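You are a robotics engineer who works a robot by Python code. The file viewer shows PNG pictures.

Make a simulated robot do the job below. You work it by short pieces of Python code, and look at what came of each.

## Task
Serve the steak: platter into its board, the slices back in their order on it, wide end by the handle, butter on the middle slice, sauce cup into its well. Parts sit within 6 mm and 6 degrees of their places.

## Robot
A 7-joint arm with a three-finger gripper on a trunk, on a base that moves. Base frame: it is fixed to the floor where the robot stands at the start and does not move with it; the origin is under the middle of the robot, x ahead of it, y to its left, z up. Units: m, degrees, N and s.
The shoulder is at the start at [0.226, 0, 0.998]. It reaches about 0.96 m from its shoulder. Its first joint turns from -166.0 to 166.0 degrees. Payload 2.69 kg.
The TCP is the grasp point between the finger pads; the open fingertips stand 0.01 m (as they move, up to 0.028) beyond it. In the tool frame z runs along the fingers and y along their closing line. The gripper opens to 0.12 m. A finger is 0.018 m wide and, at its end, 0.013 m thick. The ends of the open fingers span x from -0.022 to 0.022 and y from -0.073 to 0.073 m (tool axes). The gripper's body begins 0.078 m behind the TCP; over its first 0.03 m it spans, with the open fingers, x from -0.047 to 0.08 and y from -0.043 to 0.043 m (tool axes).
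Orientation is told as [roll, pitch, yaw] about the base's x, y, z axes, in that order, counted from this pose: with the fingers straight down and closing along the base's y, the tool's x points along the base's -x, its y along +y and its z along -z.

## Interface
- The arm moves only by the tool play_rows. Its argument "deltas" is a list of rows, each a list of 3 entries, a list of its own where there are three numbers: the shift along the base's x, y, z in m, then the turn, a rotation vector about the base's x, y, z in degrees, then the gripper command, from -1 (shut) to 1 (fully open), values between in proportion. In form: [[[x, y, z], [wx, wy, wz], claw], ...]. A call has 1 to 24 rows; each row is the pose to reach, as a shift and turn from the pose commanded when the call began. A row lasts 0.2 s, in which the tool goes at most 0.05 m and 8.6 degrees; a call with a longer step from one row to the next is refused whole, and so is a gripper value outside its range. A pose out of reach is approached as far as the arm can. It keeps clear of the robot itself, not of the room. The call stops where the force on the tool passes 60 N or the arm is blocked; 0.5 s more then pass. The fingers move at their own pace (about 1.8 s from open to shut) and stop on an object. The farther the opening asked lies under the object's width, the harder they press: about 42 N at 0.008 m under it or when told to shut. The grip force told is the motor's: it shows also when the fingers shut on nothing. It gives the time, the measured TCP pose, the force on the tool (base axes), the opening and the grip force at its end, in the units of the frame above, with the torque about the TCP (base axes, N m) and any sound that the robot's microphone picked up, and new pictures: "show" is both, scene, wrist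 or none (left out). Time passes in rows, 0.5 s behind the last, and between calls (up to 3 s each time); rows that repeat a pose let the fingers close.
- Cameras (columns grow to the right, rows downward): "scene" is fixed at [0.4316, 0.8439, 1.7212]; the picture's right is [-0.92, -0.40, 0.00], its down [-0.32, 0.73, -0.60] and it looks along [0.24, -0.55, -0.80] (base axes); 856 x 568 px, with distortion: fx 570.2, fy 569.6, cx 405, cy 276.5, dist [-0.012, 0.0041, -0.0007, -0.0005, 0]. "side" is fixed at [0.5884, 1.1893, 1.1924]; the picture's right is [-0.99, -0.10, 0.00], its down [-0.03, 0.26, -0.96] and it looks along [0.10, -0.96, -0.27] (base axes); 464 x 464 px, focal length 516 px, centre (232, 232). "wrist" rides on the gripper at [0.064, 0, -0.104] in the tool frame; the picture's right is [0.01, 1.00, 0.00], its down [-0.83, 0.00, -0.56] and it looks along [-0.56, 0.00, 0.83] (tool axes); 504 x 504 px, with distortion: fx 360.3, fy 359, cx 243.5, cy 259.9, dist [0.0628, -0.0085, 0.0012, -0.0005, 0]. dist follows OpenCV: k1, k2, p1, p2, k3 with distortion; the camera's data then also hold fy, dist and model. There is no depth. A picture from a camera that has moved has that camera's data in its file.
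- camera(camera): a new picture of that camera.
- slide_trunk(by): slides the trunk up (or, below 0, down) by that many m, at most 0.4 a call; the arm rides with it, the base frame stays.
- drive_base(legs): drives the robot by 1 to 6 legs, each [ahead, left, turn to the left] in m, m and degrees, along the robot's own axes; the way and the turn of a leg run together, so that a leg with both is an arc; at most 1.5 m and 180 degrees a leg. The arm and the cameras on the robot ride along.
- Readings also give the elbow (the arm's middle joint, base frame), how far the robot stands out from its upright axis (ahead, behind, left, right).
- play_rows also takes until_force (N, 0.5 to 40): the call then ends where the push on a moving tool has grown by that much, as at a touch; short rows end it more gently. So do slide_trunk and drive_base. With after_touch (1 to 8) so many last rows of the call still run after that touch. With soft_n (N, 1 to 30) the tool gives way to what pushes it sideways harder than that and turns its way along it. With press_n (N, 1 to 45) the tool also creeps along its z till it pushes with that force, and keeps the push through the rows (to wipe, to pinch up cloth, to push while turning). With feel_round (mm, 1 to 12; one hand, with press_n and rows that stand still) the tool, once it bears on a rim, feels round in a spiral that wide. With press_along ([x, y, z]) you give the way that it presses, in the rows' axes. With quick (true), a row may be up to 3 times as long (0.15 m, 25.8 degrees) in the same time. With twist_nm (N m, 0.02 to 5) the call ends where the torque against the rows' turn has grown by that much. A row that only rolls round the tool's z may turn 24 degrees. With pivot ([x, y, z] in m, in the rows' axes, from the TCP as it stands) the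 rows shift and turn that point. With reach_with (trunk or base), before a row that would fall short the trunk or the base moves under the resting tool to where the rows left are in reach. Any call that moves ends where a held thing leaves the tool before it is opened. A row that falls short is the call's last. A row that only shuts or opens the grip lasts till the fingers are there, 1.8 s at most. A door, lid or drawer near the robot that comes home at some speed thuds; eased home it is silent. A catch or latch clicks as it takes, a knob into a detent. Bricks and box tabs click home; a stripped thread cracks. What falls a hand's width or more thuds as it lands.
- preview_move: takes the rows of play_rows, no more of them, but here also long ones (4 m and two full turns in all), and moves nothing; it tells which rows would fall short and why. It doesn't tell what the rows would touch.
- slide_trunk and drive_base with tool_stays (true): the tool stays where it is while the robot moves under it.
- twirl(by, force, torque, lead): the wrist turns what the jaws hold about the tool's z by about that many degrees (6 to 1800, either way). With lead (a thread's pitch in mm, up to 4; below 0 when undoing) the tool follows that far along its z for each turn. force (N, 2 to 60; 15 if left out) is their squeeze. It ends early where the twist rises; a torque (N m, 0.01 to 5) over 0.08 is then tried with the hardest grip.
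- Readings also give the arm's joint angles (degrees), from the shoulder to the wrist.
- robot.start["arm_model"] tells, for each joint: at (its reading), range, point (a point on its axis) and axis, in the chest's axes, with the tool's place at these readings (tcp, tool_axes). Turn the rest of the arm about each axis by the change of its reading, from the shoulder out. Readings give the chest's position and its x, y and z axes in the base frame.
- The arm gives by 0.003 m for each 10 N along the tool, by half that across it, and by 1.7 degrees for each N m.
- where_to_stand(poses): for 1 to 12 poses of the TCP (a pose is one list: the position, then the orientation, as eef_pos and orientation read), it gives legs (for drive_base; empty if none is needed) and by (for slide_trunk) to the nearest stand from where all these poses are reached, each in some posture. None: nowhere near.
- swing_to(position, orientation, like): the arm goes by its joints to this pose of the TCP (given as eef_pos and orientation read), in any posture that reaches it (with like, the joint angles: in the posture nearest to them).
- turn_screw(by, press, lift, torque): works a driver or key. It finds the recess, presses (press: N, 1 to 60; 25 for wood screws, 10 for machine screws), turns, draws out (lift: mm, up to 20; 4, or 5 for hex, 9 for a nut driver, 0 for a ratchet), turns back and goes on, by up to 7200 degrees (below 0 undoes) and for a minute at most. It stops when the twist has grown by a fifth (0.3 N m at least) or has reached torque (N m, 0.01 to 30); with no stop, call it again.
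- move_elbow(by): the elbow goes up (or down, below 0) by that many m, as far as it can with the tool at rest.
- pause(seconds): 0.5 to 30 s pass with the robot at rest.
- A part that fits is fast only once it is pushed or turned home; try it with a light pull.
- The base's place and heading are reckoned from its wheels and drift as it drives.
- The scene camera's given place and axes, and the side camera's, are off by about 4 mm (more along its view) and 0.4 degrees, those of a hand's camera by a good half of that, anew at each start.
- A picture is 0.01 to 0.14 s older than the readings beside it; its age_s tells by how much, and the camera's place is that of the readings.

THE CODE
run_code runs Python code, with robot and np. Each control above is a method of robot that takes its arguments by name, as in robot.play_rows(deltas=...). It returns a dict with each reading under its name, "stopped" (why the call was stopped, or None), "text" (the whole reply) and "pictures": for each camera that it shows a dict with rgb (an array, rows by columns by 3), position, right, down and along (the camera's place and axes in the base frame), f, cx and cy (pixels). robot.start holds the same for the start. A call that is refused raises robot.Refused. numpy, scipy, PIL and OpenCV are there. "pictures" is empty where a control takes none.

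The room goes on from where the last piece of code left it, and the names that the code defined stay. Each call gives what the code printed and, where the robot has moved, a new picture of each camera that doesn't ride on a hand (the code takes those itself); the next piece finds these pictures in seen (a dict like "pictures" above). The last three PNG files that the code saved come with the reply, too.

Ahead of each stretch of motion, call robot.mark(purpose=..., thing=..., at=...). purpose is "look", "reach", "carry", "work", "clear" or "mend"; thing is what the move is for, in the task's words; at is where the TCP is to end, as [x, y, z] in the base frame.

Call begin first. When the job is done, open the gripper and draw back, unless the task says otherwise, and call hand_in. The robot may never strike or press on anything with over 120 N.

Request:
begin()

```text
The code runs in /workdir/runs/start0.
clock: 0.0
eef_pos: [0.4187, 0.2655, 1.1079]
orientation: [0.0, 0.0, 0.0]
force: [0.9, 0.9, -0.1]
ft_torque: [-0.01, 0.01, 0.0]
grip_width: 0.1197
grasp_force: 0.0
joint angles: [10.0, 115.0, -49.7, 108.9, -49.6, 114.7, -62.6]
elbow: [0.543, -0.0295, 1.1719]
trunk travel left (down, up): [-0.575, 0.038]
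robot x, y, heading: [-0.002, 0.0009, 0.1]
stands out: [0.619, 0.306, 0.347, 0.306]
chest position: [0.1261, -0.0006, 0.9986]
chest axes: [[1.0, 0.0, 0.0], [0.0, 1.0, 0.0], [0.0, 0.0, 1.0]]
at 0 s; pictures: scene, side
```

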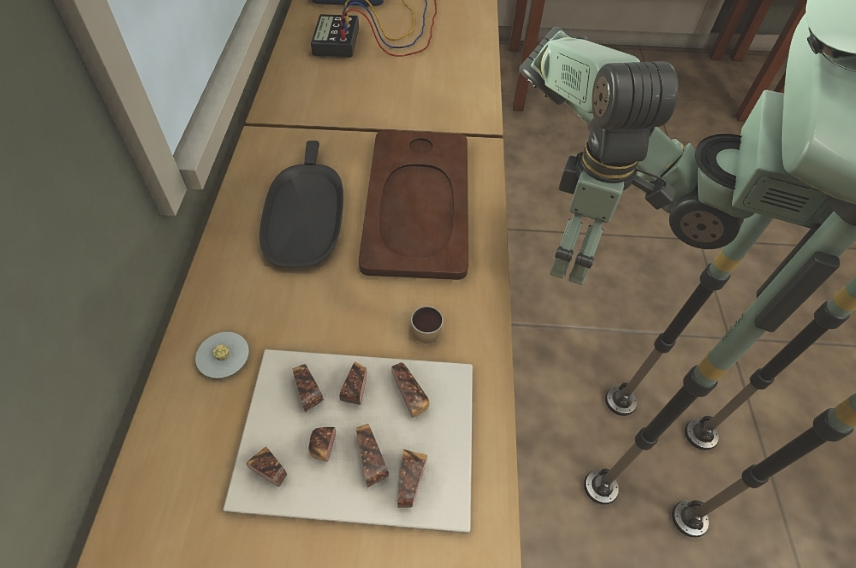

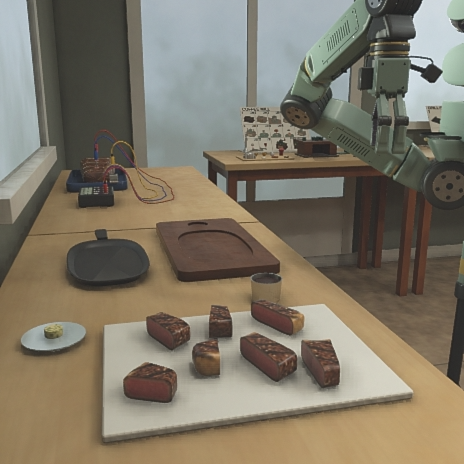

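```python
import cv2, os
from PIL import Image
print(robot.start.keys())
print(robot.start['text'])
for k,v in robot.start['pictures'].items():
    print(k,{a:(b if a!='rgb' else b.shape) for a,b in v.items()})
print(robot.start['arm_model'])
P0=robot.start['pictures']
def crop(p,x0,y0,x1,y1,s,name):
    im=p['rgb'] if isinstance(p,dict) else p
    c=cv2.resize(im[y0:y1,x0:x1],None,fx=s,fy=s,interpolation=cv2.INTER_CUBIC)
    Image.fromarray(c).save(name)
crop(P0['scene'],180,290,490,540,4,'a.png')
crop(P0['scene'],240,120,490,350,4,'b.png')
crop(P0['side'],0,200,464,464,3,'c.png')
```

```text
dict_keys(['stopped', 'text', 'clock', 'eef_pos', 'orientation', 'force', 'ft_torque', 'grip_width', 'grasp_force', 'joint angles', 'elbow', 'trunk travel left (down, up)', 'robot x, y, heading', 'stands out', 'chest position', 'chest axes', 'pictures', 'arm_model'])
clock: 0.0
eef_pos: [0.4187, 0.2655, 1.1079]
orientation: [0.0, 0.0, 0.0]
force: [0.9, 0.9, -0.1]
ft_torque: [-0.01, 0.01, 0.0]
grip_width: 0.1197
grasp_force: 0.0
joint angles: [10.0, 115.0, -49.7, 108.9, -49.6, 114.7, -62.6]
elbow: [0.543, -0.0295, 1.1719]
trunk travel left (down, up): [-0.575, 0.038]
robot x, y, heading: [-0.002, 0.0009, 0.1]
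stands out: [0.619, 0.306, 0.347, 0.306]
chest position: [0.1261, -0.0006, 0.9986]
chest axes: [[1.0, 0.0, 0.0], [0.0, 1.0, 0.0], [0.0, 0.0, 1.0]]
scene {'position': array([0.4316, 0.8439, 1.7212]), 'right': array([-0.915 , -0.4035,  0.    ]), 'down': array([-0.3231,  0.7327, -0.599 ]), 'along': array([ 0.2417, -0.5481, -0.8007]), 'f': 570.2, 'cx': 405.0, 'cy': 276.5, 'fy': 569.6, 'dist': array([-0.012 ,  0.0041, -0.0007, -0.0005,  0.    ]), 'model': 'radial', 'age_s': 0.122, 'rgb': (568, 856, 3)}
wrist {'position': array([0.3553, 0.2655, 1.2115]), 'right': array([-4.6e-03,  1.0e+00,  7.0e-04]), 'down': array([0.8312, 0.0035, 0.5561]), 'along': array([ 0.5561,  0.0031, -0.8312]), 'f': 360.3, 'cx': 243.5, 'cy': 259.9, 'fy': 359.0, 'dist': array([ 0.0628, -0.0085,  0.0012, -0.0005,  0.    ]), 'model': 'radial', 'age_s': 0.134, 'rgb': (504, 504, 3)}
side {'position': array([0.5884, 1.1893, 1.1924]), 'right': array([-0.9948, -0.1016,  0.    ]), 'down': array([-0.027 ,  0.2643, -0.9641]), 'along': array([ 0.0979, -0.9591, -0.2657]), 'f': 516.1, 'cx': 232.0, 'cy': 232.0, 'age_s': 0.119, 'rgb': (464, 464, 3)}
{'at': [10.0, 114.97, -49.68, 108.87, -49.57, 114.71, -62.63], 'range': [[-164.0, 164.0], [-66.0, 124.0], [-147.0, 147.0], [2.0, 147.0], [-164.0, 164.0], [-115.0, 115.0], [-172.0, 172.0]], 'point': [[0.1, 0.0, 0.1], [0.1, 0.0, 0.0], [0.1964, -0.017, 0.0456], [0.4166, -0.0285, 0.1727], [0.3967, 0.0682, 0.2417], [0.2944, 0.2656, 0.3441], [0.2944, 0.2657, 0.2741]], 'axis': [[0.0, 0.0, -1.0], [-0.1736, -0.9848, 0.0], [0.8928, -0.1574, 0.4221], [-0.4293, -0.5814, 0.6912], [-0.418, 0.8063, 0.4186], [-0.8878, -0.4601, -0.0002], [-0.0001, 0.0007, -1.0]], 'slides': [False, False, False, False, False, False, False], 'tcp': [0.2943, 0.2658, 0.1087], 'tool_axes': [[-1.0, -0.0004, 0.0001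], [-0.0004, 1.0, 0.0007], [-0.0001, 0.0007, -1.0]]}
at 0 s; pictures: a.png, b.png, c.png
```

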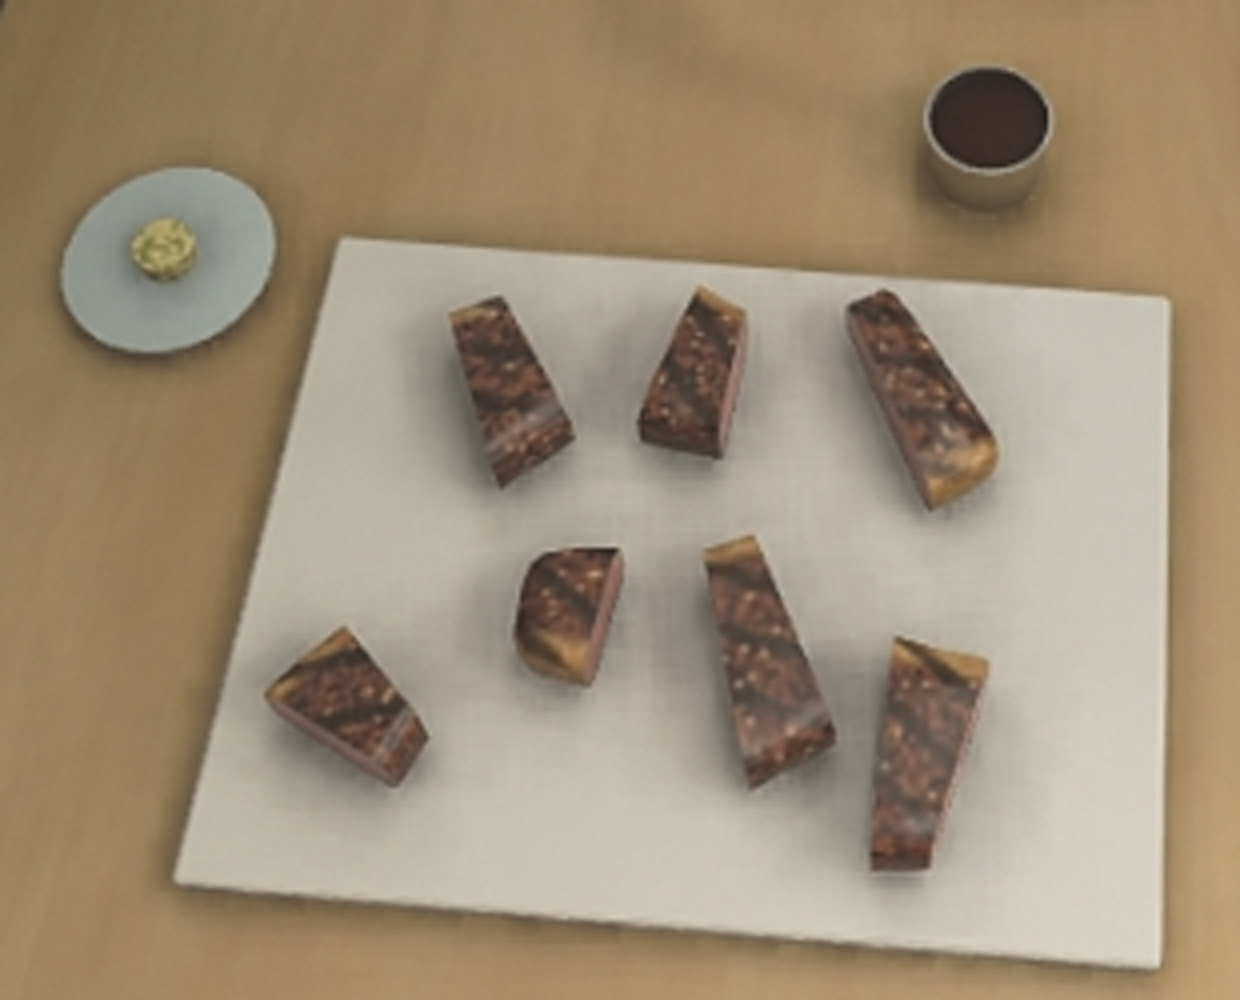

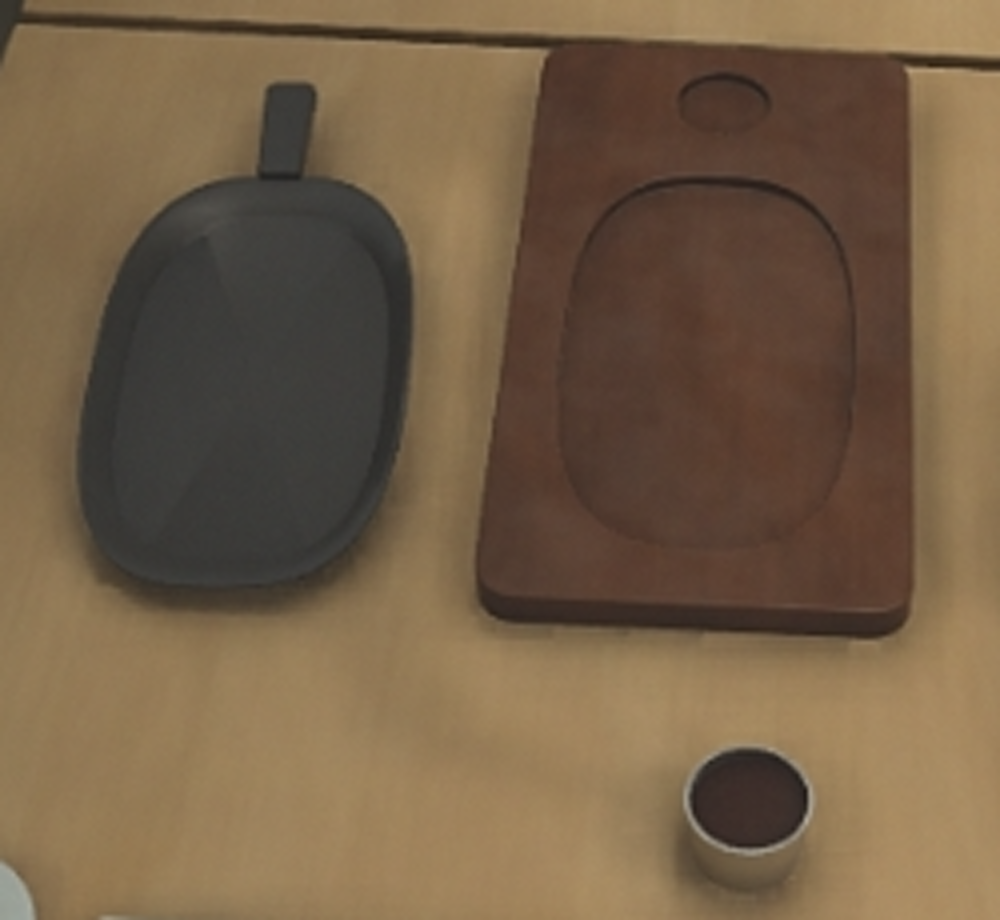

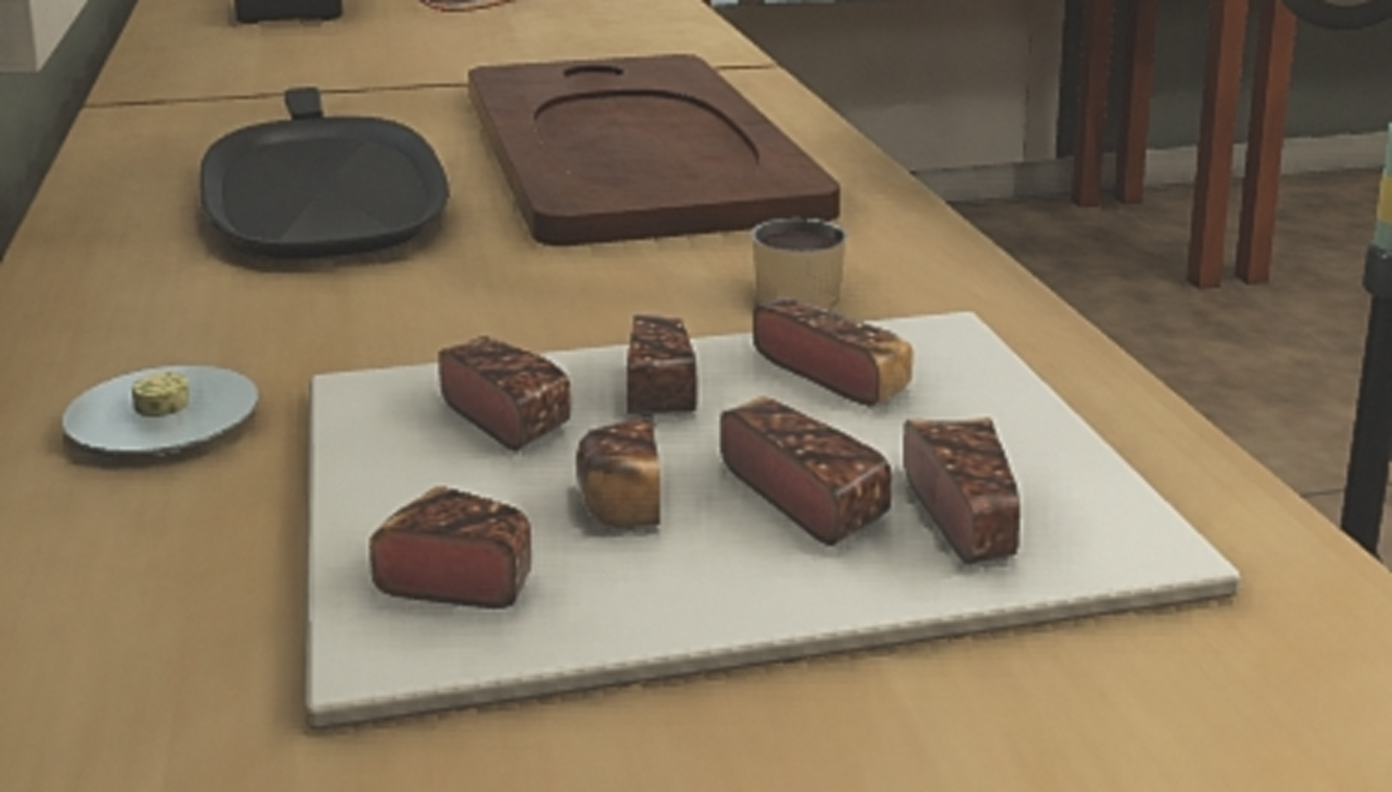

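```python
def camK(p):
    return np.array([[p['f'],0,p['cx']],[0,p.get('fy',p['f']),p['cy']],[0,0,1.]]), np.array(p.get('dist',np.zeros(5)),float)
def camR(p):
    R=np.stack([p['right'],p['down'],p['along']],1).astype(float)
    u,s,vt=np.linalg.svd(R); return u@vt
def ray(p,uv):
    K,d=camK(p)
    n=cv2.undistortPoints(np.array(uv,float).reshape(-1,1,2),K,d).reshape(-1,2)
    v=np.c_[n,np.ones(len(n))]@camR(p).T
    return v/np.linalg.norm(v,axis=1,keepdims=True)
def proj(p,X):
    K,d=camK(p)
    X=np.array(X,float).reshape(-1,3)
    c=(X-p['position'])@camR(p)
    return cv2.projectPoints(c,np.zeros(3),np.zeros(3),K,d)[0].reshape(-1,2)
def onz(p,uv,z):
    r=ray(p,uv); t=(z-p['position'][2])/r[:,2]
    return p['position']+r*t[:,None]
def tri(obs):
    A=np.zeros((3,3));b=np.zeros(3)
    for p,uv in obs:
        r=ray(p,uv)[0];M=np.eye(3)-np.outer(r,r);A+=M;b+=M@p['position']
    X=np.linalg.solve(A,b)
    return X,[np.round(proj(p,X)[0]-uv,1) for p,uv in obs]
np.set_printoptions(precision=4,suppress=True,linewidth=150)
S=P0['scene'];D=P0['side']
A=lambda u,v:(180+(u+.5)/4-.5,290+(v+.5)/4-.5)
B=lambda u,v:(240+(u+.5)/4-.5,120+(v+.5)/4-.5)
C=lambda u,v:((u+.5)/3-.5,200+(v+.5)/3-.5)
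for n,a,c in [('cb FL',A(340,238),C(313,377)),('cb FR',A(1170,298),C(972,312)),('cb NL',A(175,879),C(309,712)),('cb NR',A(1161,965),C(1238,576)),
  ('cup',A(989,119),C(799,233)),('butter',A(164,243),C(161,381)),('well',B(724,103),C(593,71)),('handle end',B(292,85),C(302,90))]:
    print(n,*tri([(S,a),(D,c)]))
Image.fromarray(cv2.resize(P0['wrist']['rgb'],None,fx=2,fy=2,interpolation=cv2.INTER_CUBIC)).save('a.png')
```

```text
cb FL [0.857  0.489  0.8447] [array([0.1, 0. ]), array([-0.1, -0. ])]
cb FR [0.5154 0.3692 0.8437] [array([-0.5, -0.4]), array([0.6, 0.2])]
cb NL [0.7685 0.7446 0.8442] [array([-0.3, -0.1]), array([0.5, 0.1])]
cb NR [0.427  0.625  0.8433] [array([-1. , -0.9]), array([1.6, 0.4])]
cup [0.6148 0.3349 0.8746] [array([-0.4, -0.2]), array([0.4, 0.1])]
butter [0.9191 0.5272 0.8577] [array([-0.1, -0. ]), array([0.1, 0. ])]
well [ 0.8124 -0.1085  0.8539] [array([-0., -0.]), array([0., 0.])]
handle end [ 1.0456 -0.0219  0.854 ] [array([0.4, 0.2]), array([-0.4, -0.2])]
at 0 s; pictures: a.png
```

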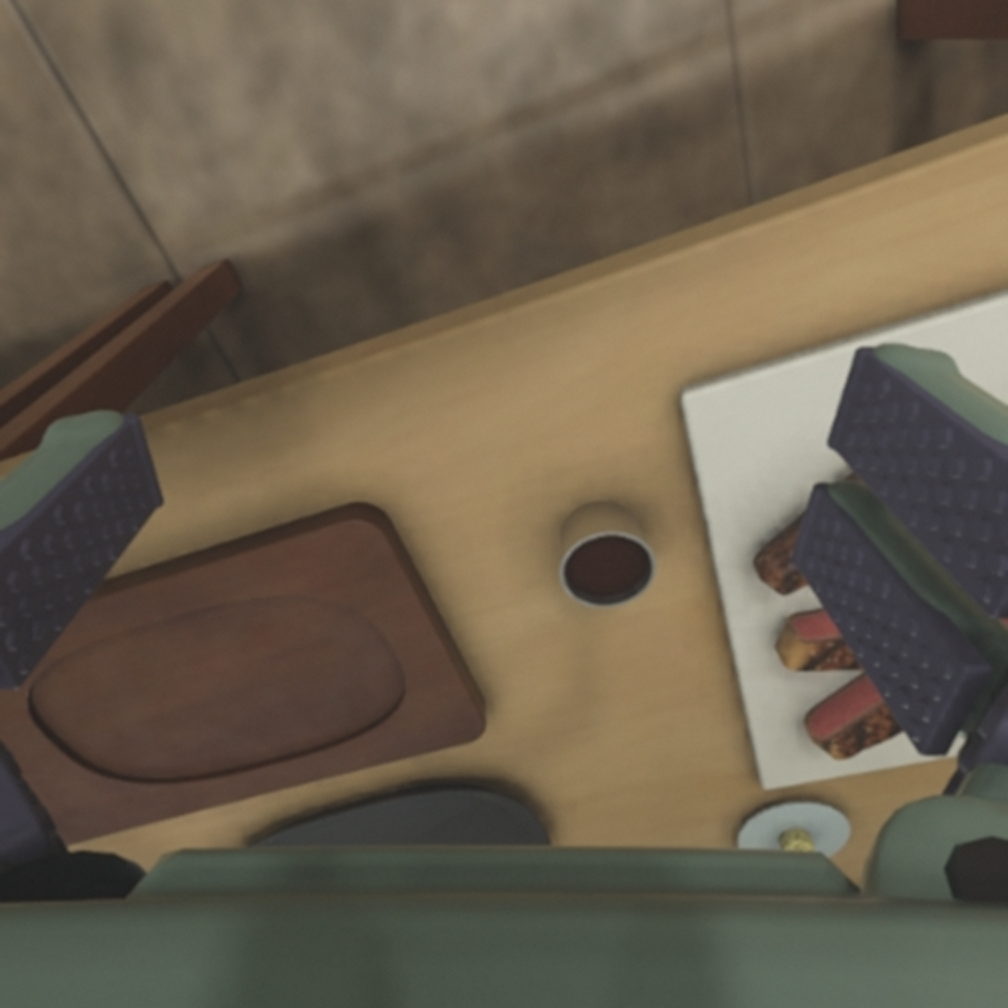

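```python
W0=P0['wrist']
Wc=lambda u,v:((u+.5)/2-.5,(v+.5)/2-.5)
for n,a,c,w in [('cb FL',A(340,238),C(313,377),Wc(763,788)),('cb FR',A(1170,298),C(972,312),Wc(683,394)),('cup',A(989,119),C(799,233),Wc(607,569))]:
    print(n,*tri([(S,a),(D,c),(W0,w)]))
    print(n,*tri([(S,a),(W0,w)]))
def topview(p,z,cx,cy,w,h,res=0.0005,ang=0,grid=0.05):
    # picture up = +u (ang from x), picture left = +v
    nx,ny=int(w/res),int(h/res)
    jj,ii=np.meshgrid(np.arange(nx),np.arange(ny))
    a=np.radians(ang);u=np.array([np.cos(a),np.sin(a)]);v=np.array([-u[1],u[0]])
    U=-(ii-ny/2)*res;V=-(jj-nx/2)*res
    X=np.stack([cx+U*u[0]+V*v[0],cy+U*u[1]+V*v[1],np.full(U.shape,z)],-1)
    uv=proj(p,X.reshape(-1,3)).reshape(ny,nx,2).astype(np.float32)
    im=cv2.remap(p['rgb'],uv[...,0],uv[...,1],cv2.INTER_CUBIC)
    def px2w(j,i):
        U=-(i-ny/2)*res;V=-(j-nx/2)*res
        return np.array([cx+U*u[0]+V*v[0],cy+U*u[1]+V*v[1]])
    def w2px(q):
        d=np.array(q)[...,:2]-[cx,cy]
        return np.stack([nx/2-(d@v)/res,ny/2-(d@u)/res],-1)
    return im,px2w,w2px
im,f1,g1=topview(S,0.876,0.65,0.55,0.36,0.42,0.0003,19.3);Image.fromarray(im).save('a.png')
im,f2,g2=topview(S,0.854,0.85,0.08,0.55,0.55,0.0005,19.3);Image.fromarray(im).save('b.png')
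```

```text
cb FL [0.8574 0.4884 0.8443] [array([ 0.1, -0.2]), array([-0.2,  0. ]), array([ 0.2, -0.2])]
cb FL [0.8578 0.4884 0.844 ] [array([-0.1, -0.2]), array([ 0.1, -0.2])]
cb FR [0.5157 0.3719 0.846 ] [array([-1.1,  0.2]), array([ 0.6, -0.5]), array([-0.7, -0.7])]
cb FR [0.5144 0.372  0.8491] [array([-0.3, -0.3]), array([ 0.3, -0.6])]
cup [0.6145 0.3364 0.8756] [array([-0.6,  0.2]), array([ 0.6, -0.1]), array([-0.5,  0.2])]
cup [0.6133 0.3366 0.877 ] [array([0.1, 0.1]), array([-0.1,  0.1])]
at 0 s; pictures: a.png, b.png
```

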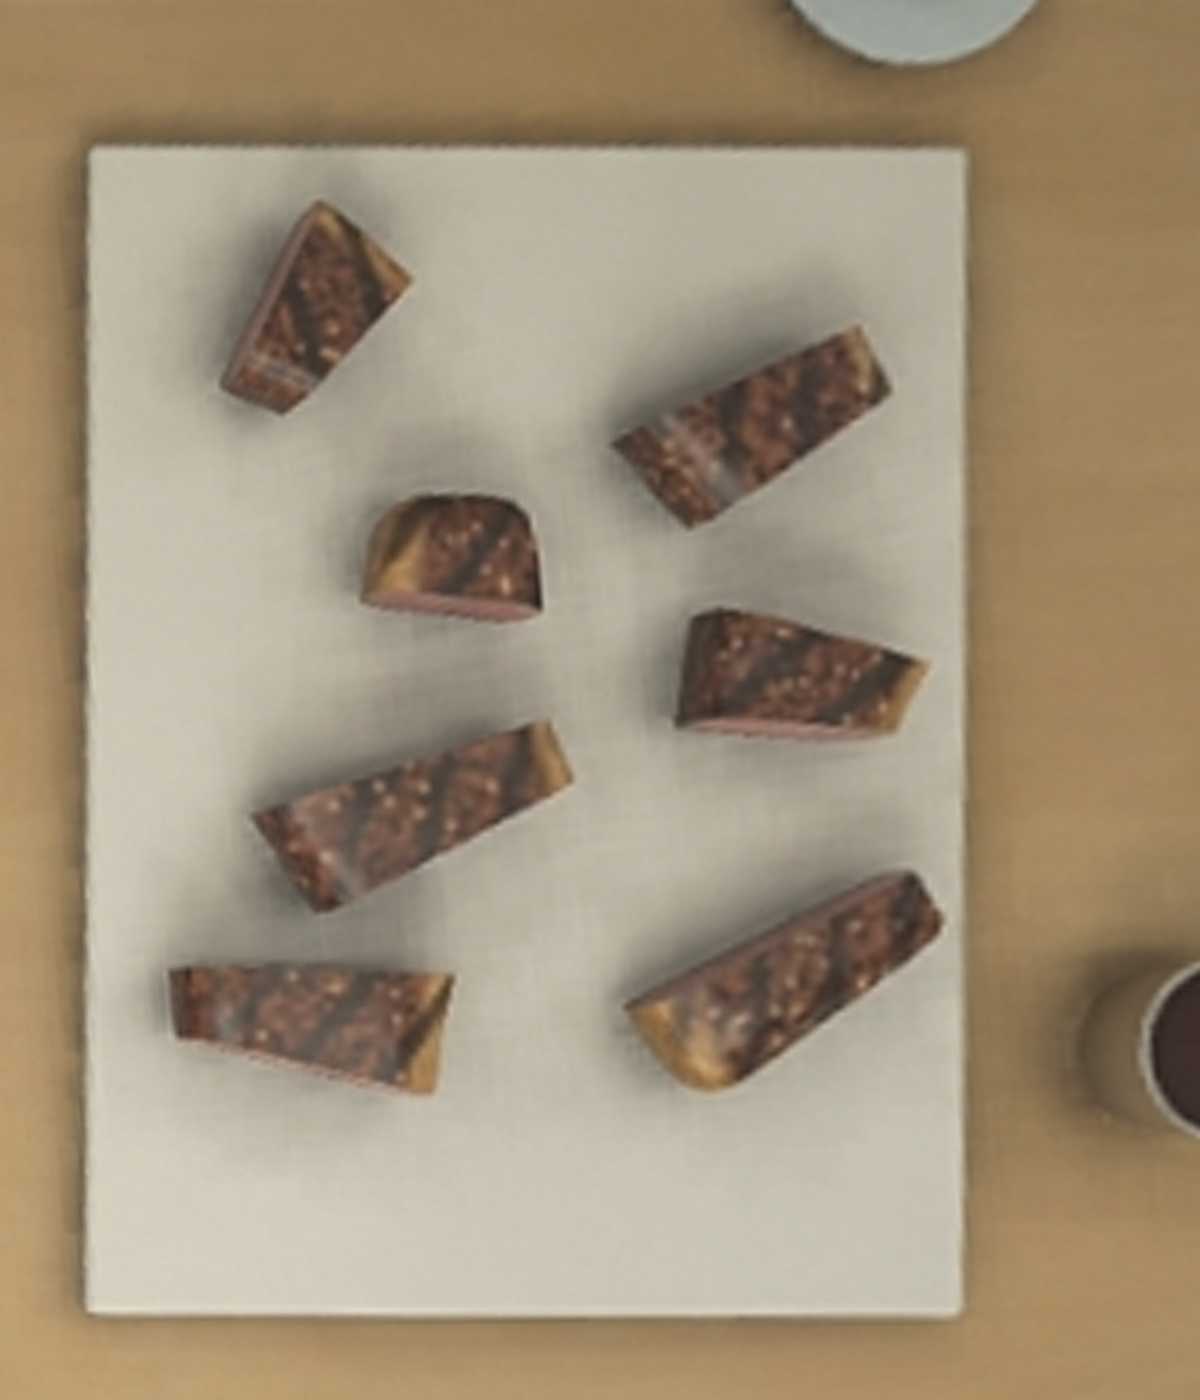

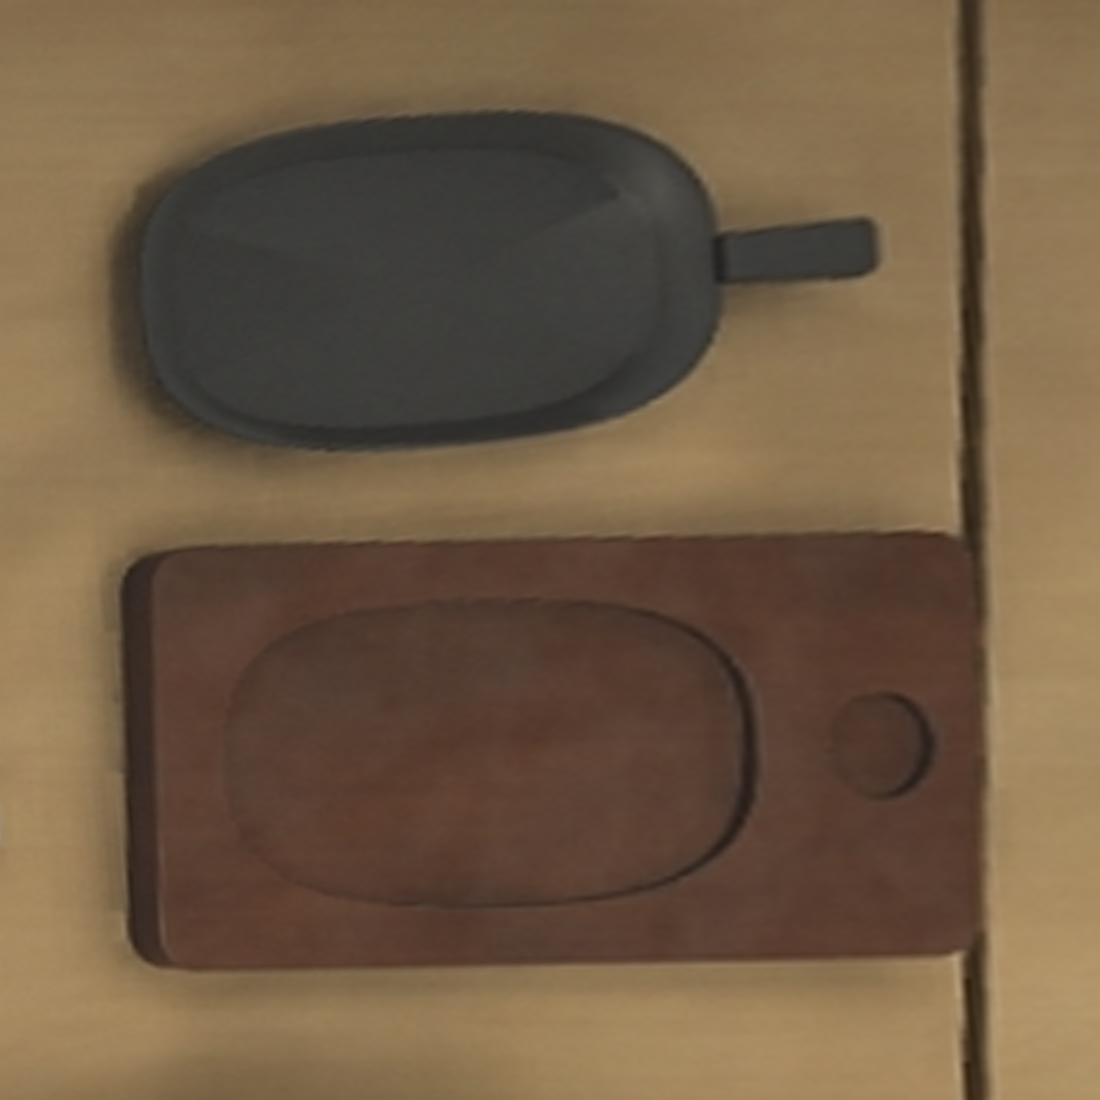

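```python
def enh(im,g=0.6):
    return (255*(im/255.)**g).astype(np.uint8)
crop(enh(S['rgb']),250,130,360,280,8,'a.png')
crop(enh(D['rgb']),55,215,175,300,10,'b.png')
crop(enh(D['rgb']),150,210,295,310,9,'c.png')
TH=np.radians(19.3);uu=np.array([np.cos(TH),np.sin(TH)]);vv=np.array([-uu[1],uu[0]])
def UV(X): X=np.array(X,float);return np.stack([X[...,:2]@uu,X[...,:2]@vv],-1)
def XY(u,v): return u*uu+v*vv
print(UV(onz(S,[(503,137),(521,567),(511,300),(246,124),(77,567),(150,370)],0.834)))
print(tri([(S,(503,137)),(D,C(778,66))]),tri([(S,(246,125)),(D,C(84,106))]))
```

```text
[[ 0.5381 -0.4401]
 [ 0.5349  0.4903]
 [ 0.5346  0.0318]
 [ 1.1602 -0.4397]
 [ 1.1596  0.5402]
 [ 1.1631  0.2291]]
(array([ 0.6561, -0.2458,  0.8275]), [array([-0.4, -0.2]), array([0.4, 0.1])]) (array([ 1.2417, -0.0312,  0.8312]), [array([-0.3, -0.1]), array([0.3, 0.1])])
at 0 s; pictures: a.png, b.png, c.png
```

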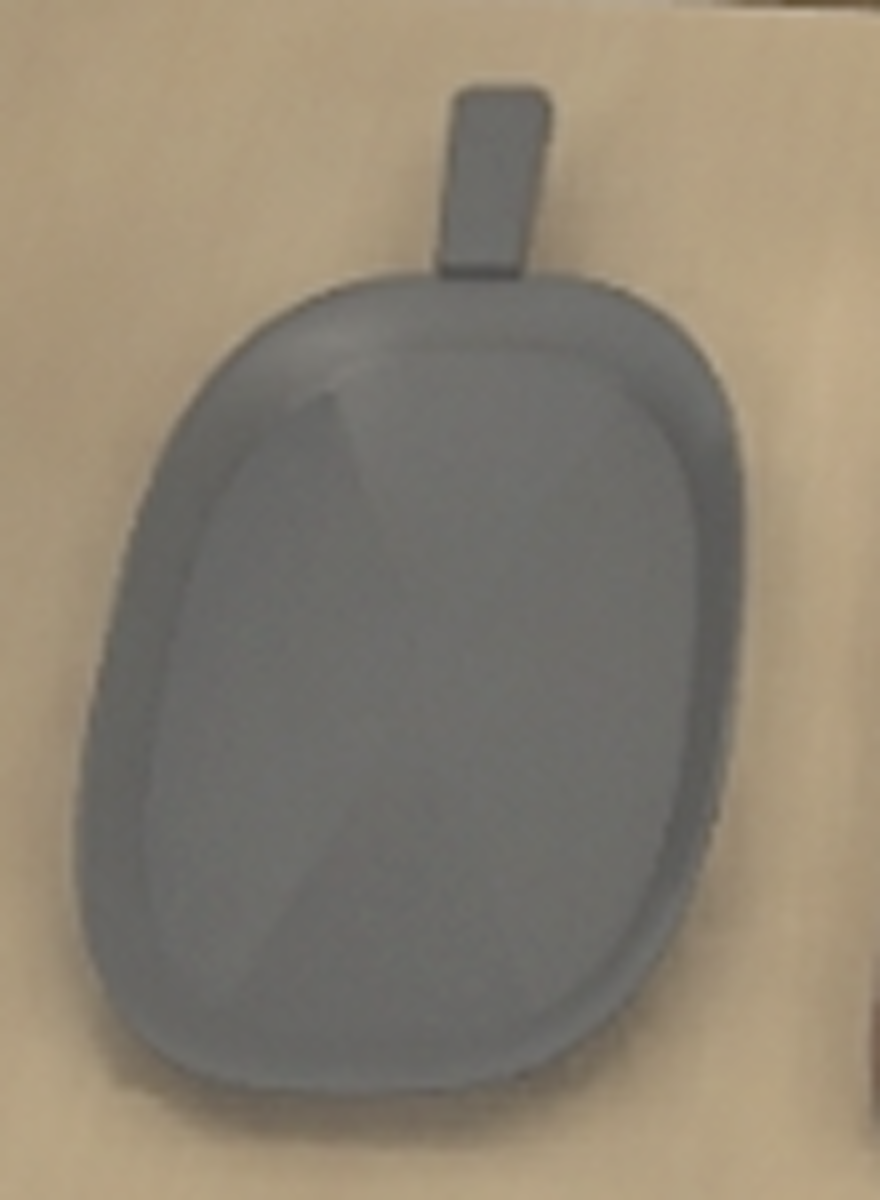

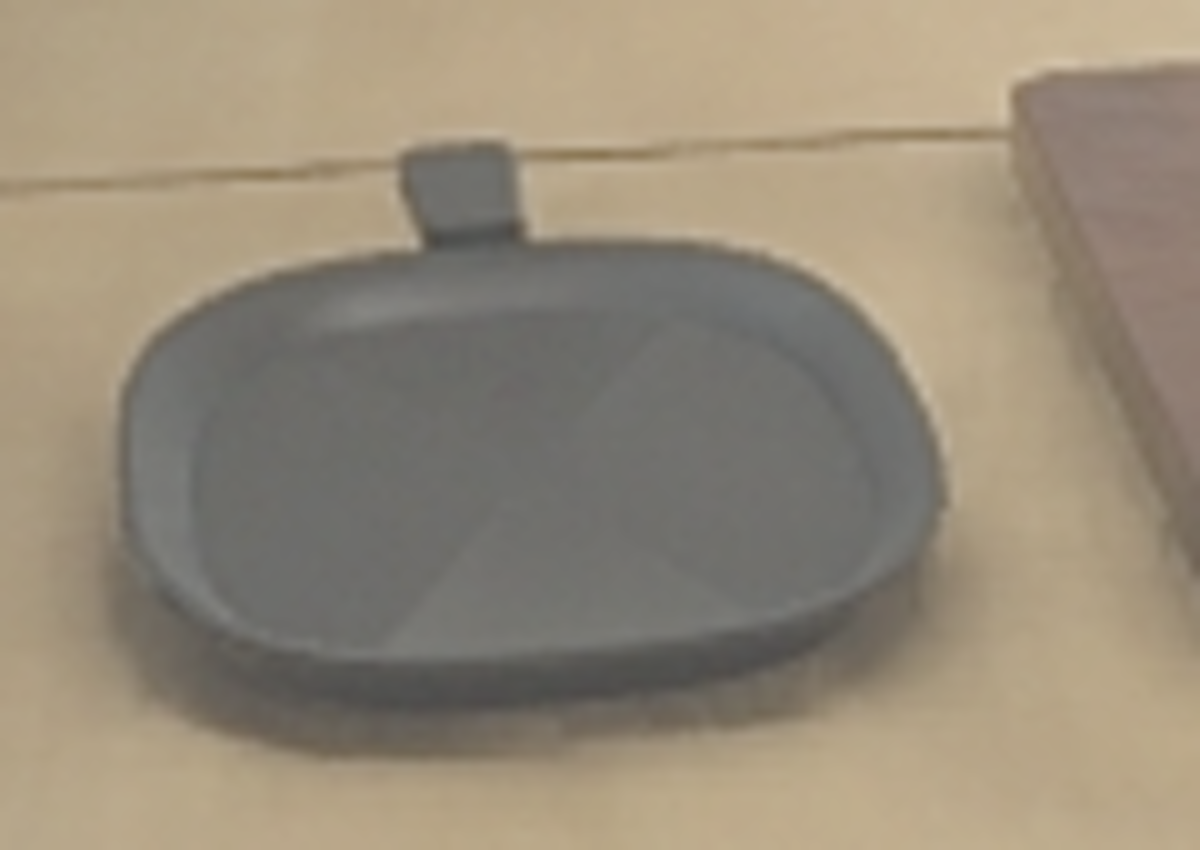

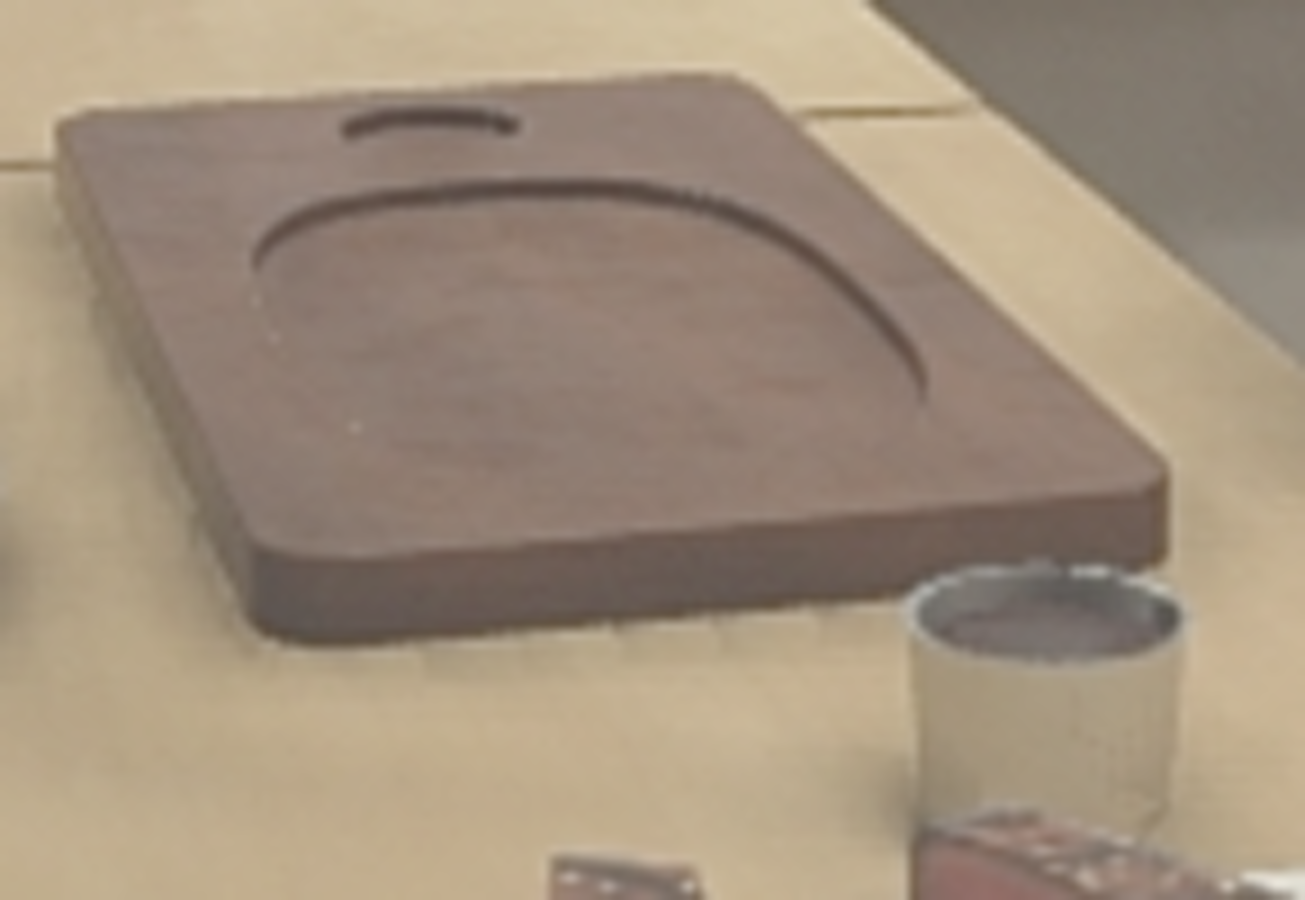

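```python
from scipy.optimize import least_squares
from scipy.ndimage import map_coordinates, gaussian_filter
def sup(c,n=120):
    x,y,z,ang,a,b,e=c
    t=np.linspace(0,2*np.pi,n,endpoint=False)
    r=(np.abs(np.cos(t)/a)**e+np.abs(np.sin(t)/b)**e)**(-1/e)
    px,py=r*np.cos(t),r*np.sin(t);ca,sa=np.cos(np.radians(ang)),np.sin(np.radians(ang))
    return np.c_[x+ca*px-sa*py,y+sa*px+ca*py,np.full(n,z)]
def polyd(P,q,closed=True):
    a=P;b=np.roll(P,-1,0)
    if not closed: a=a[:-1];b=b[:-1]
    d=b-a;q=np.array(q,float).reshape(-1,2)
    t=np.clip(((q[:,None]-a)*d).sum(-1)/((d*d).sum(-1)+1e-18),0,1)
    e=q[:,None]-(a+t[...,None]*d);dist=np.linalg.norm(e,axis=-1);k=dist.argmin(1);i=np.arange(len(q))
    s=np.sign(e[i,k,0]*d[k,1]-e[i,k,1]*d[k,0]);return dist[i,k]*s
def Z(x0,y0,s): return lambda L:np.array([(x0+(u+.5)/s-.5,y0+(v+.5)/s-.5) for u,v in L])
zS=Z(250,130,8);zD=Z(55,215,10);zD2=Z(150,210,9)
rimS=zS([(400,272),(560,273),(650,302),(715,370),(745,480),(743,640),(725,790),(690,910),(620,1010),(520,1070),(400,1095),(260,1088),(150,1040),(90,950),(75,850),(95,690),(130,530),(185,410),(260,325),(330,286)])
rimD=zD([(380,250),(620,238),(750,255),(850,305),(910,385),(945,480),(900,570),(780,622),(600,650),(400,662),(270,648),(180,595),(125,510),(121,410),(160,335),(250,283)])
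flS=zS([(480,347),(580,358),(650,400),(692,490),(697,600),(683,760),(650,880),(590,975),(146,860),(160,700),(195,545),(260,430),(350,368)])
flD=zD([(550,310),(700,320),(800,365),(860,440),(880,510),(400,325),(260,358),(200,430),(195,510),(215,580)])
def fitsup(obs,c0,free):
    c0=np.array(c0,float)
    def f(x):
        c=c0.copy();c[free]=x
        return np.concatenate([polyd(proj(p,sup(c,200)),q) for p,q in obs])
    r=least_squares(f,c0[free],x_scale=np.array([.001,.001,.001,1,.001,.001,.1])[free])
    c=c0.copy();c[free]=r.x;return c,np.sqrt(np.mean(r.fun**2))
rim,e=fitsup([(S,rimS),(D,rimD)],[0.95,0.18,0.85,114,0.145,0.084,3],[0,1,2,3,4,5,6]);print('rim',rim,e,UV(rim))
flo,e=fitsup([(S,flS),(D,flD)],[*rim[:2],0.84,rim[3],0.125,0.07,3],[2,4,5,6]);print('floor',flo,e)
rcS=np.array([B(*q) for q in [(700,176),(770,184),(820,215),(848,275),(857,350),(850,430),(825,495),(770,538),(700,548),(630,535),(580,495),(560,420),(563,330),(578,255),(610,205),(650,182)]])
rcD=zD2([(560,180),(680,190),(780,232),(860,295),(915,355),(928,395),(420,185),(310,205),(262,240),(252,270),(275,338),(356,427)])
rec,e=fitsup([(S,rcS),(D,rcD)],[0.76,0.08,0.854,110,0.135,0.076,3],[0,1,2,3,4,5,6]);print('rec',rec,e,UV(rec))
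for n,a,c in [('h end L',(457,88),(402,150)),('h end R',(552,88),(510,143)),('h root L',(440,262),(422,228)),('h root R',(524,262),(525,220))]:
    X,e=tri([(S,zS([a])[0]),(D,zD([c])[0])]);print(n,X,e,UV(X))
print('board near L top',tri([(S,B(490,590)),(D,zD2([(275,553)])[0])]),'bottom',tri([(S,B(493,617)),(D,zD2([(277,640)])[0])]))
```

```text
rim [  0.9592   0.1778   0.8502 113.9053   0.1461   0.0829   2.7759] 0.4047564825764015 [ 0.9641 -0.1493]
floor [  0.9592   0.1778   0.8391 113.9053   0.126    0.0691   2.7008] 0.4948251408487865
rec [  0.7454   0.0721   0.8518 111.0706   0.1333   0.0767   2.6844] 0.26254281627777293 [ 0.7274 -0.1783]
h end L [ 1.0576 -0.0158  0.8556] [array([0.4, 0.2]), array([-0.4, -0.2])] [ 0.9929 -0.3644]
h end R [ 1.0336 -0.0278  0.8547] [array([0.3, 0.1]), array([-0.2, -0.1])] [ 0.9663 -0.3678]
h root L [1.0276 0.0492 0.8542] [array([-0.1, -0. ]), array([0.1, 0. ])] [ 0.9861 -0.2932]
h root R [1.0058 0.0398 0.8543] [array([-0., -0.]), array([0., 0.])] [ 0.9625 -0.2949]
board near L top (array([0.7811, 0.2624, 0.8537]), [array([-1.4, -0.7]), array([1.4, 0.5])]) bottom (array([0.7806, 0.2636, 0.8342]), [array([-1.5, -0.7]), array([1.6, 0.5])])
at 0 s; pictures: none, as the robot has not moved
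```

```python
from scipy.spatial.transform import Rotation as Rot
R0=np.diag([-1.,1,-1])
def Rtool(o): return Rot.from_euler('xyz',o,degrees=True).as_matrix()@R0
def tipfrom(p,st,uv,y):
    R=Rtool(st['orientation']);o=R.T@(p['position']-np.array(st['eef_pos']));r=ray(p,uv)@R
    return o+r*((y-o[1])/r[:,1])[:,None]
print(tipfrom(W0,robot.start,[Wc(137,418),Wc(163,500)],-0.06))
print(tipfrom(W0,robot.start,[Wc(862,348),Wc(828,445),Wc(818,487),Wc(795,560)],0.06))
AM=robot.start['arm_model'];q0=np.array(AM['at']);RNG=np.array(AM['range'])
def fk(q):
    R=np.eye(3);t=np.zeros(3);pts=[]
    for i in range(7):
        p=np.array(AM['point'][i]);a=np.array(AM['axis'][i]);a=a/np.linalg.norm(a)
        pts.append(R@p+t)
        Ri=Rot.from_rotvec(a*np.radians(q[i]-q0[i])).as_matrix()
        t=t+R@(p-Ri@p);R=R@Ri
    return R@np.array(AM['tcp'])+t,R@np.array(AM['tool_axes']).T,np.array(pts)
p,R,pts=fk(q0);print(pts,np.linalg.norm(pts[3]-pts[1]),np.linalg.norm(pts[5]-pts[3]))
def P3(u,v,z): return [*XY(u,v),z]
poses=[P3(0.975,-0.32,0.87)+[0,0,114],P3(0.975,-0.32,0.95)+[0,0,114],P3(0.722,0,0.88)+[0,0,-69],P3(1.042,0.194,0.87)+[0,0,-160],P3(1.042,0.194,0.95)+[0,0,-160],P3(0.91,0.39,0.87)+[0,0,-110],P3(0.91,0.39,0.97)+[0,0,-110],P3(0.69,0.39,0.87)+[0,0,-170],P3(0.73,-0.37,0.89)+[0,0,-70]]
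poses=[[float(x) for x in p] for p in poses]
print(robot.where_to_stand(poses=poses))
```

```text
[[ 0.0078 -0.06    0.011 ]
 [-0.0092 -0.06    0.0115]]
[[ 0.0216  0.06    0.0089]
 [ 0.0036  0.06    0.01  ]
 [-0.0044  0.06    0.009 ]
 [-0.0211  0.06    0.0093]]
[[ 0.1     0.      0.1   ]
 [ 0.1     0.      0.    ]
 [ 0.1964 -0.017   0.0456]
 [ 0.4166 -0.0285  0.1727]
 [ 0.3967  0.0682  0.2417]
 [ 0.2944  0.2656  0.3441]
 [ 0.2944  0.2657  0.2741]] 0.3617638732654216 0.3616705821600646
{'stopped': None, 'text': 'legs: [[0.3, 0.15, 0.0], [0.0, 0.0, 15.0]]\nby: -0.1', 'legs': [[0.3, 0.15, 0.0], [0.0, 0.0, 15.0]], 'by': -0.1, 'pictures': {}}
at 0 s; pictures: scene, side
```

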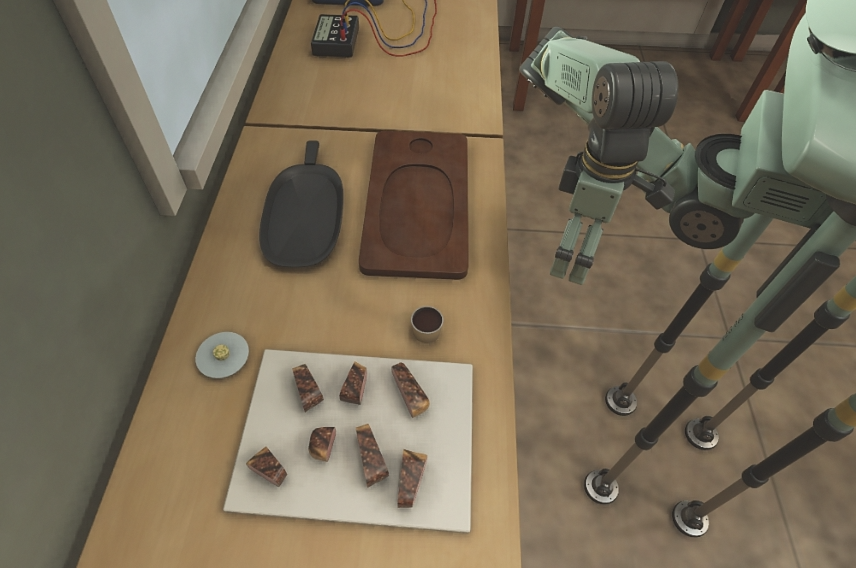

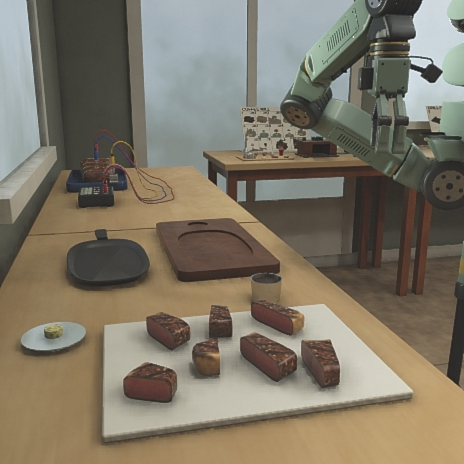

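```python
print(onz(S,[(621,400),(702,433),(602,485),(691,517)],0.02))
def ik(p,R,qi,elb=None,w=0.02):
    def f(q):
        a,B_,pts=fk(q)
        r=[(a-p)*100,Rot.from_matrix(B_@R.T).as_rotvec()*30,(q-qi)*1e-4]
        if elb is not None: r.append([(pts[3][2]-elb)*w*100])
        return np.concatenate(r)
    r=least_squares(f,np.clip(qi,RNG[:,0]+.1,RNG[:,1]-.1),bounds=(RNG[:,0],RNG[:,1]),max_nfev=100)
    a,B_,pts=fk(r.x)
    return r.x,np.linalg.norm(a-p),pts
def chk(su,sv,hd,poses,cz=0.9986,elb=0.2):
    Rb=Rot.from_euler('z',hd,degrees=True).as_matrix();c=np.array([*XY(su,sv),0])+Rb@[0.128,0,cz]
    for P in poses:
        p=Rb.T@(np.array(P[:3])-c);R=Rb.T@Rtool(P[3:])
        best=None
        for q7 in(-100,0,100):
            q,e,pts=ik(p,R,np.array([10,110,-50,60,-50,100,q7.__float__()]),elb)
            if best is None or e<best[1]-1e-4: best=(q,e,pts)
        q,e,pts=best
        print(UV(P[:2]),P[2],P[5],np.round(q),round(e*1000,1),'elbow z',round(pts[3][2]+cz,3),'ext',round(np.linalg.norm(pts[5]-pts[1]),3))
chk(0.21,0.0,19.3,poses+[P3(0.73,-0.18,0.88)+[0,0,110],P3(0.73,-0.18,0.98)+[0,0,-70]])
```

```text
[[ 0.1095 -0.1464  0.02  ]
 [-0.1433 -0.1366  0.02  ]
 [ 0.1076  0.1461  0.02  ]
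 [-0.1444  0.1339  0.02  ]]
[ 0.975 -0.32 ] 0.87 114.0 [  57.  124. -129.   69.  -42.   74.   77.] 0.0 elbow z 1.182 ext 0.634
[ 0.975 -0.32 ] 0.95 114.0 [  60.  124. -117.   62.  -48.   86.   78.] 0.0 elbow z 1.187 ext 0.652
[ 0.722 -0.   ] 0.88 -69.0 [ 80. 122. -75. 141. -58.  74. -31.] 0.0 elbow z 1.199 ext 0.307
[1.042 0.194] 0.87 -160.0 [   6.  124. -133.   66.  -40.   74.   38.] 0.0 elbow z 1.18 ext 0.643
[1.042 0.194] 0.95 -160.0 [   9.  124. -120.   59.  -46.   86.   39.] 0.0 elbow z 1.185 ext 0.661
[0.91 0.39] 0.87 -110.0 [ -10.  124. -124.   73.  -45.   74.   14.] 0.0 elbow z 1.183 ext 0.621
[0.91 0.39] 0.97 -110.0 [  -8.  124. -110.   65.  -51.   89.   15.] 0.0 elbow z 1.19 ext 0.646
[0.69 0.39] 0.87 -170.0 [ -2. 124. -99. 109. -59.  73. 112.] 0.0 elbow z 1.196 ext 0.476
[ 0.73 -0.37] 0.89 -70.0 [107. 124. -97. 106. -58.  76. -98.] 0.0 elbow z 1.197 ext 0.488
[ 0.73 -0.18] 0.88 110 [104. 123. -83. 131. -60.  74. 114.] 0.0 elbow z 1.199 ext 0.362
[ 0.73 -0.18] 0.98 -70 [106. 122. -68. 123. -52.  89. -67.] 0.0 elbow z 1.199 ext 0.406
at 0 s; pictures: none, as the robot has not moved
```

```python
tg=XY(0.20,0.015)-np.array([-0.002,0.0009]);th=np.radians(19.2)
c,s=np.cos(th/2+0.0017),np.sin(th/2+0.0017)
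al=np.array([c*tg[0]+s*tg[1],-s*tg[0]+c*tg[1]])/np.sinc(th/2/np.pi)
print(al)
robot.mark(purpose='reach',thing='platter',at=[float(x) for x in P3(0.975,-0.32,0.87)])
st=robot.drive_base(legs=[[float(al[0]),float(al[1]),19.2]])
print(st['text'])
W1=robot.camera(camera='wrist')['pictures']['wrist'];st1=st
Image.fromarray(cv2.resize(W1['rgb'],None,fx=2.5,fy=2.5,interpolation=cv2.INTER_CUBIC)).save('a.png')
```

```text
[0.1974 0.0471]
clock: 1.9
eef_pos: [0.495, 0.4673, 1.1069]
orientation: [0.1, -0.1, 19.1]
force: [0.1, 0.3, -1.1]
ft_torque: [-0.03, -0.01, 0.0]
grip_width: 0.1197
grasp_force: 0.0
joint angles: [10.0, 115.0, -49.7, 108.9, -49.6, 114.7, -62.6]
elbow: [0.7032, 0.2278, 1.1736]
trunk travel left (down, up): [-0.575, 0.038]
robot x, y, heading: [0.1858, 0.0774, 19.3]
stands out: [0.619, 0.306, 0.347, 0.306]
chest position: [0.3029, 0.1204, 0.9979]
chest axes: [[0.9448, 0.3276, -0.0002], [-0.3276, 0.9448, -0.0001], [0.0002, 0.0001, 1.0]]
at 2 s; pictures: scene, side, a.png
```

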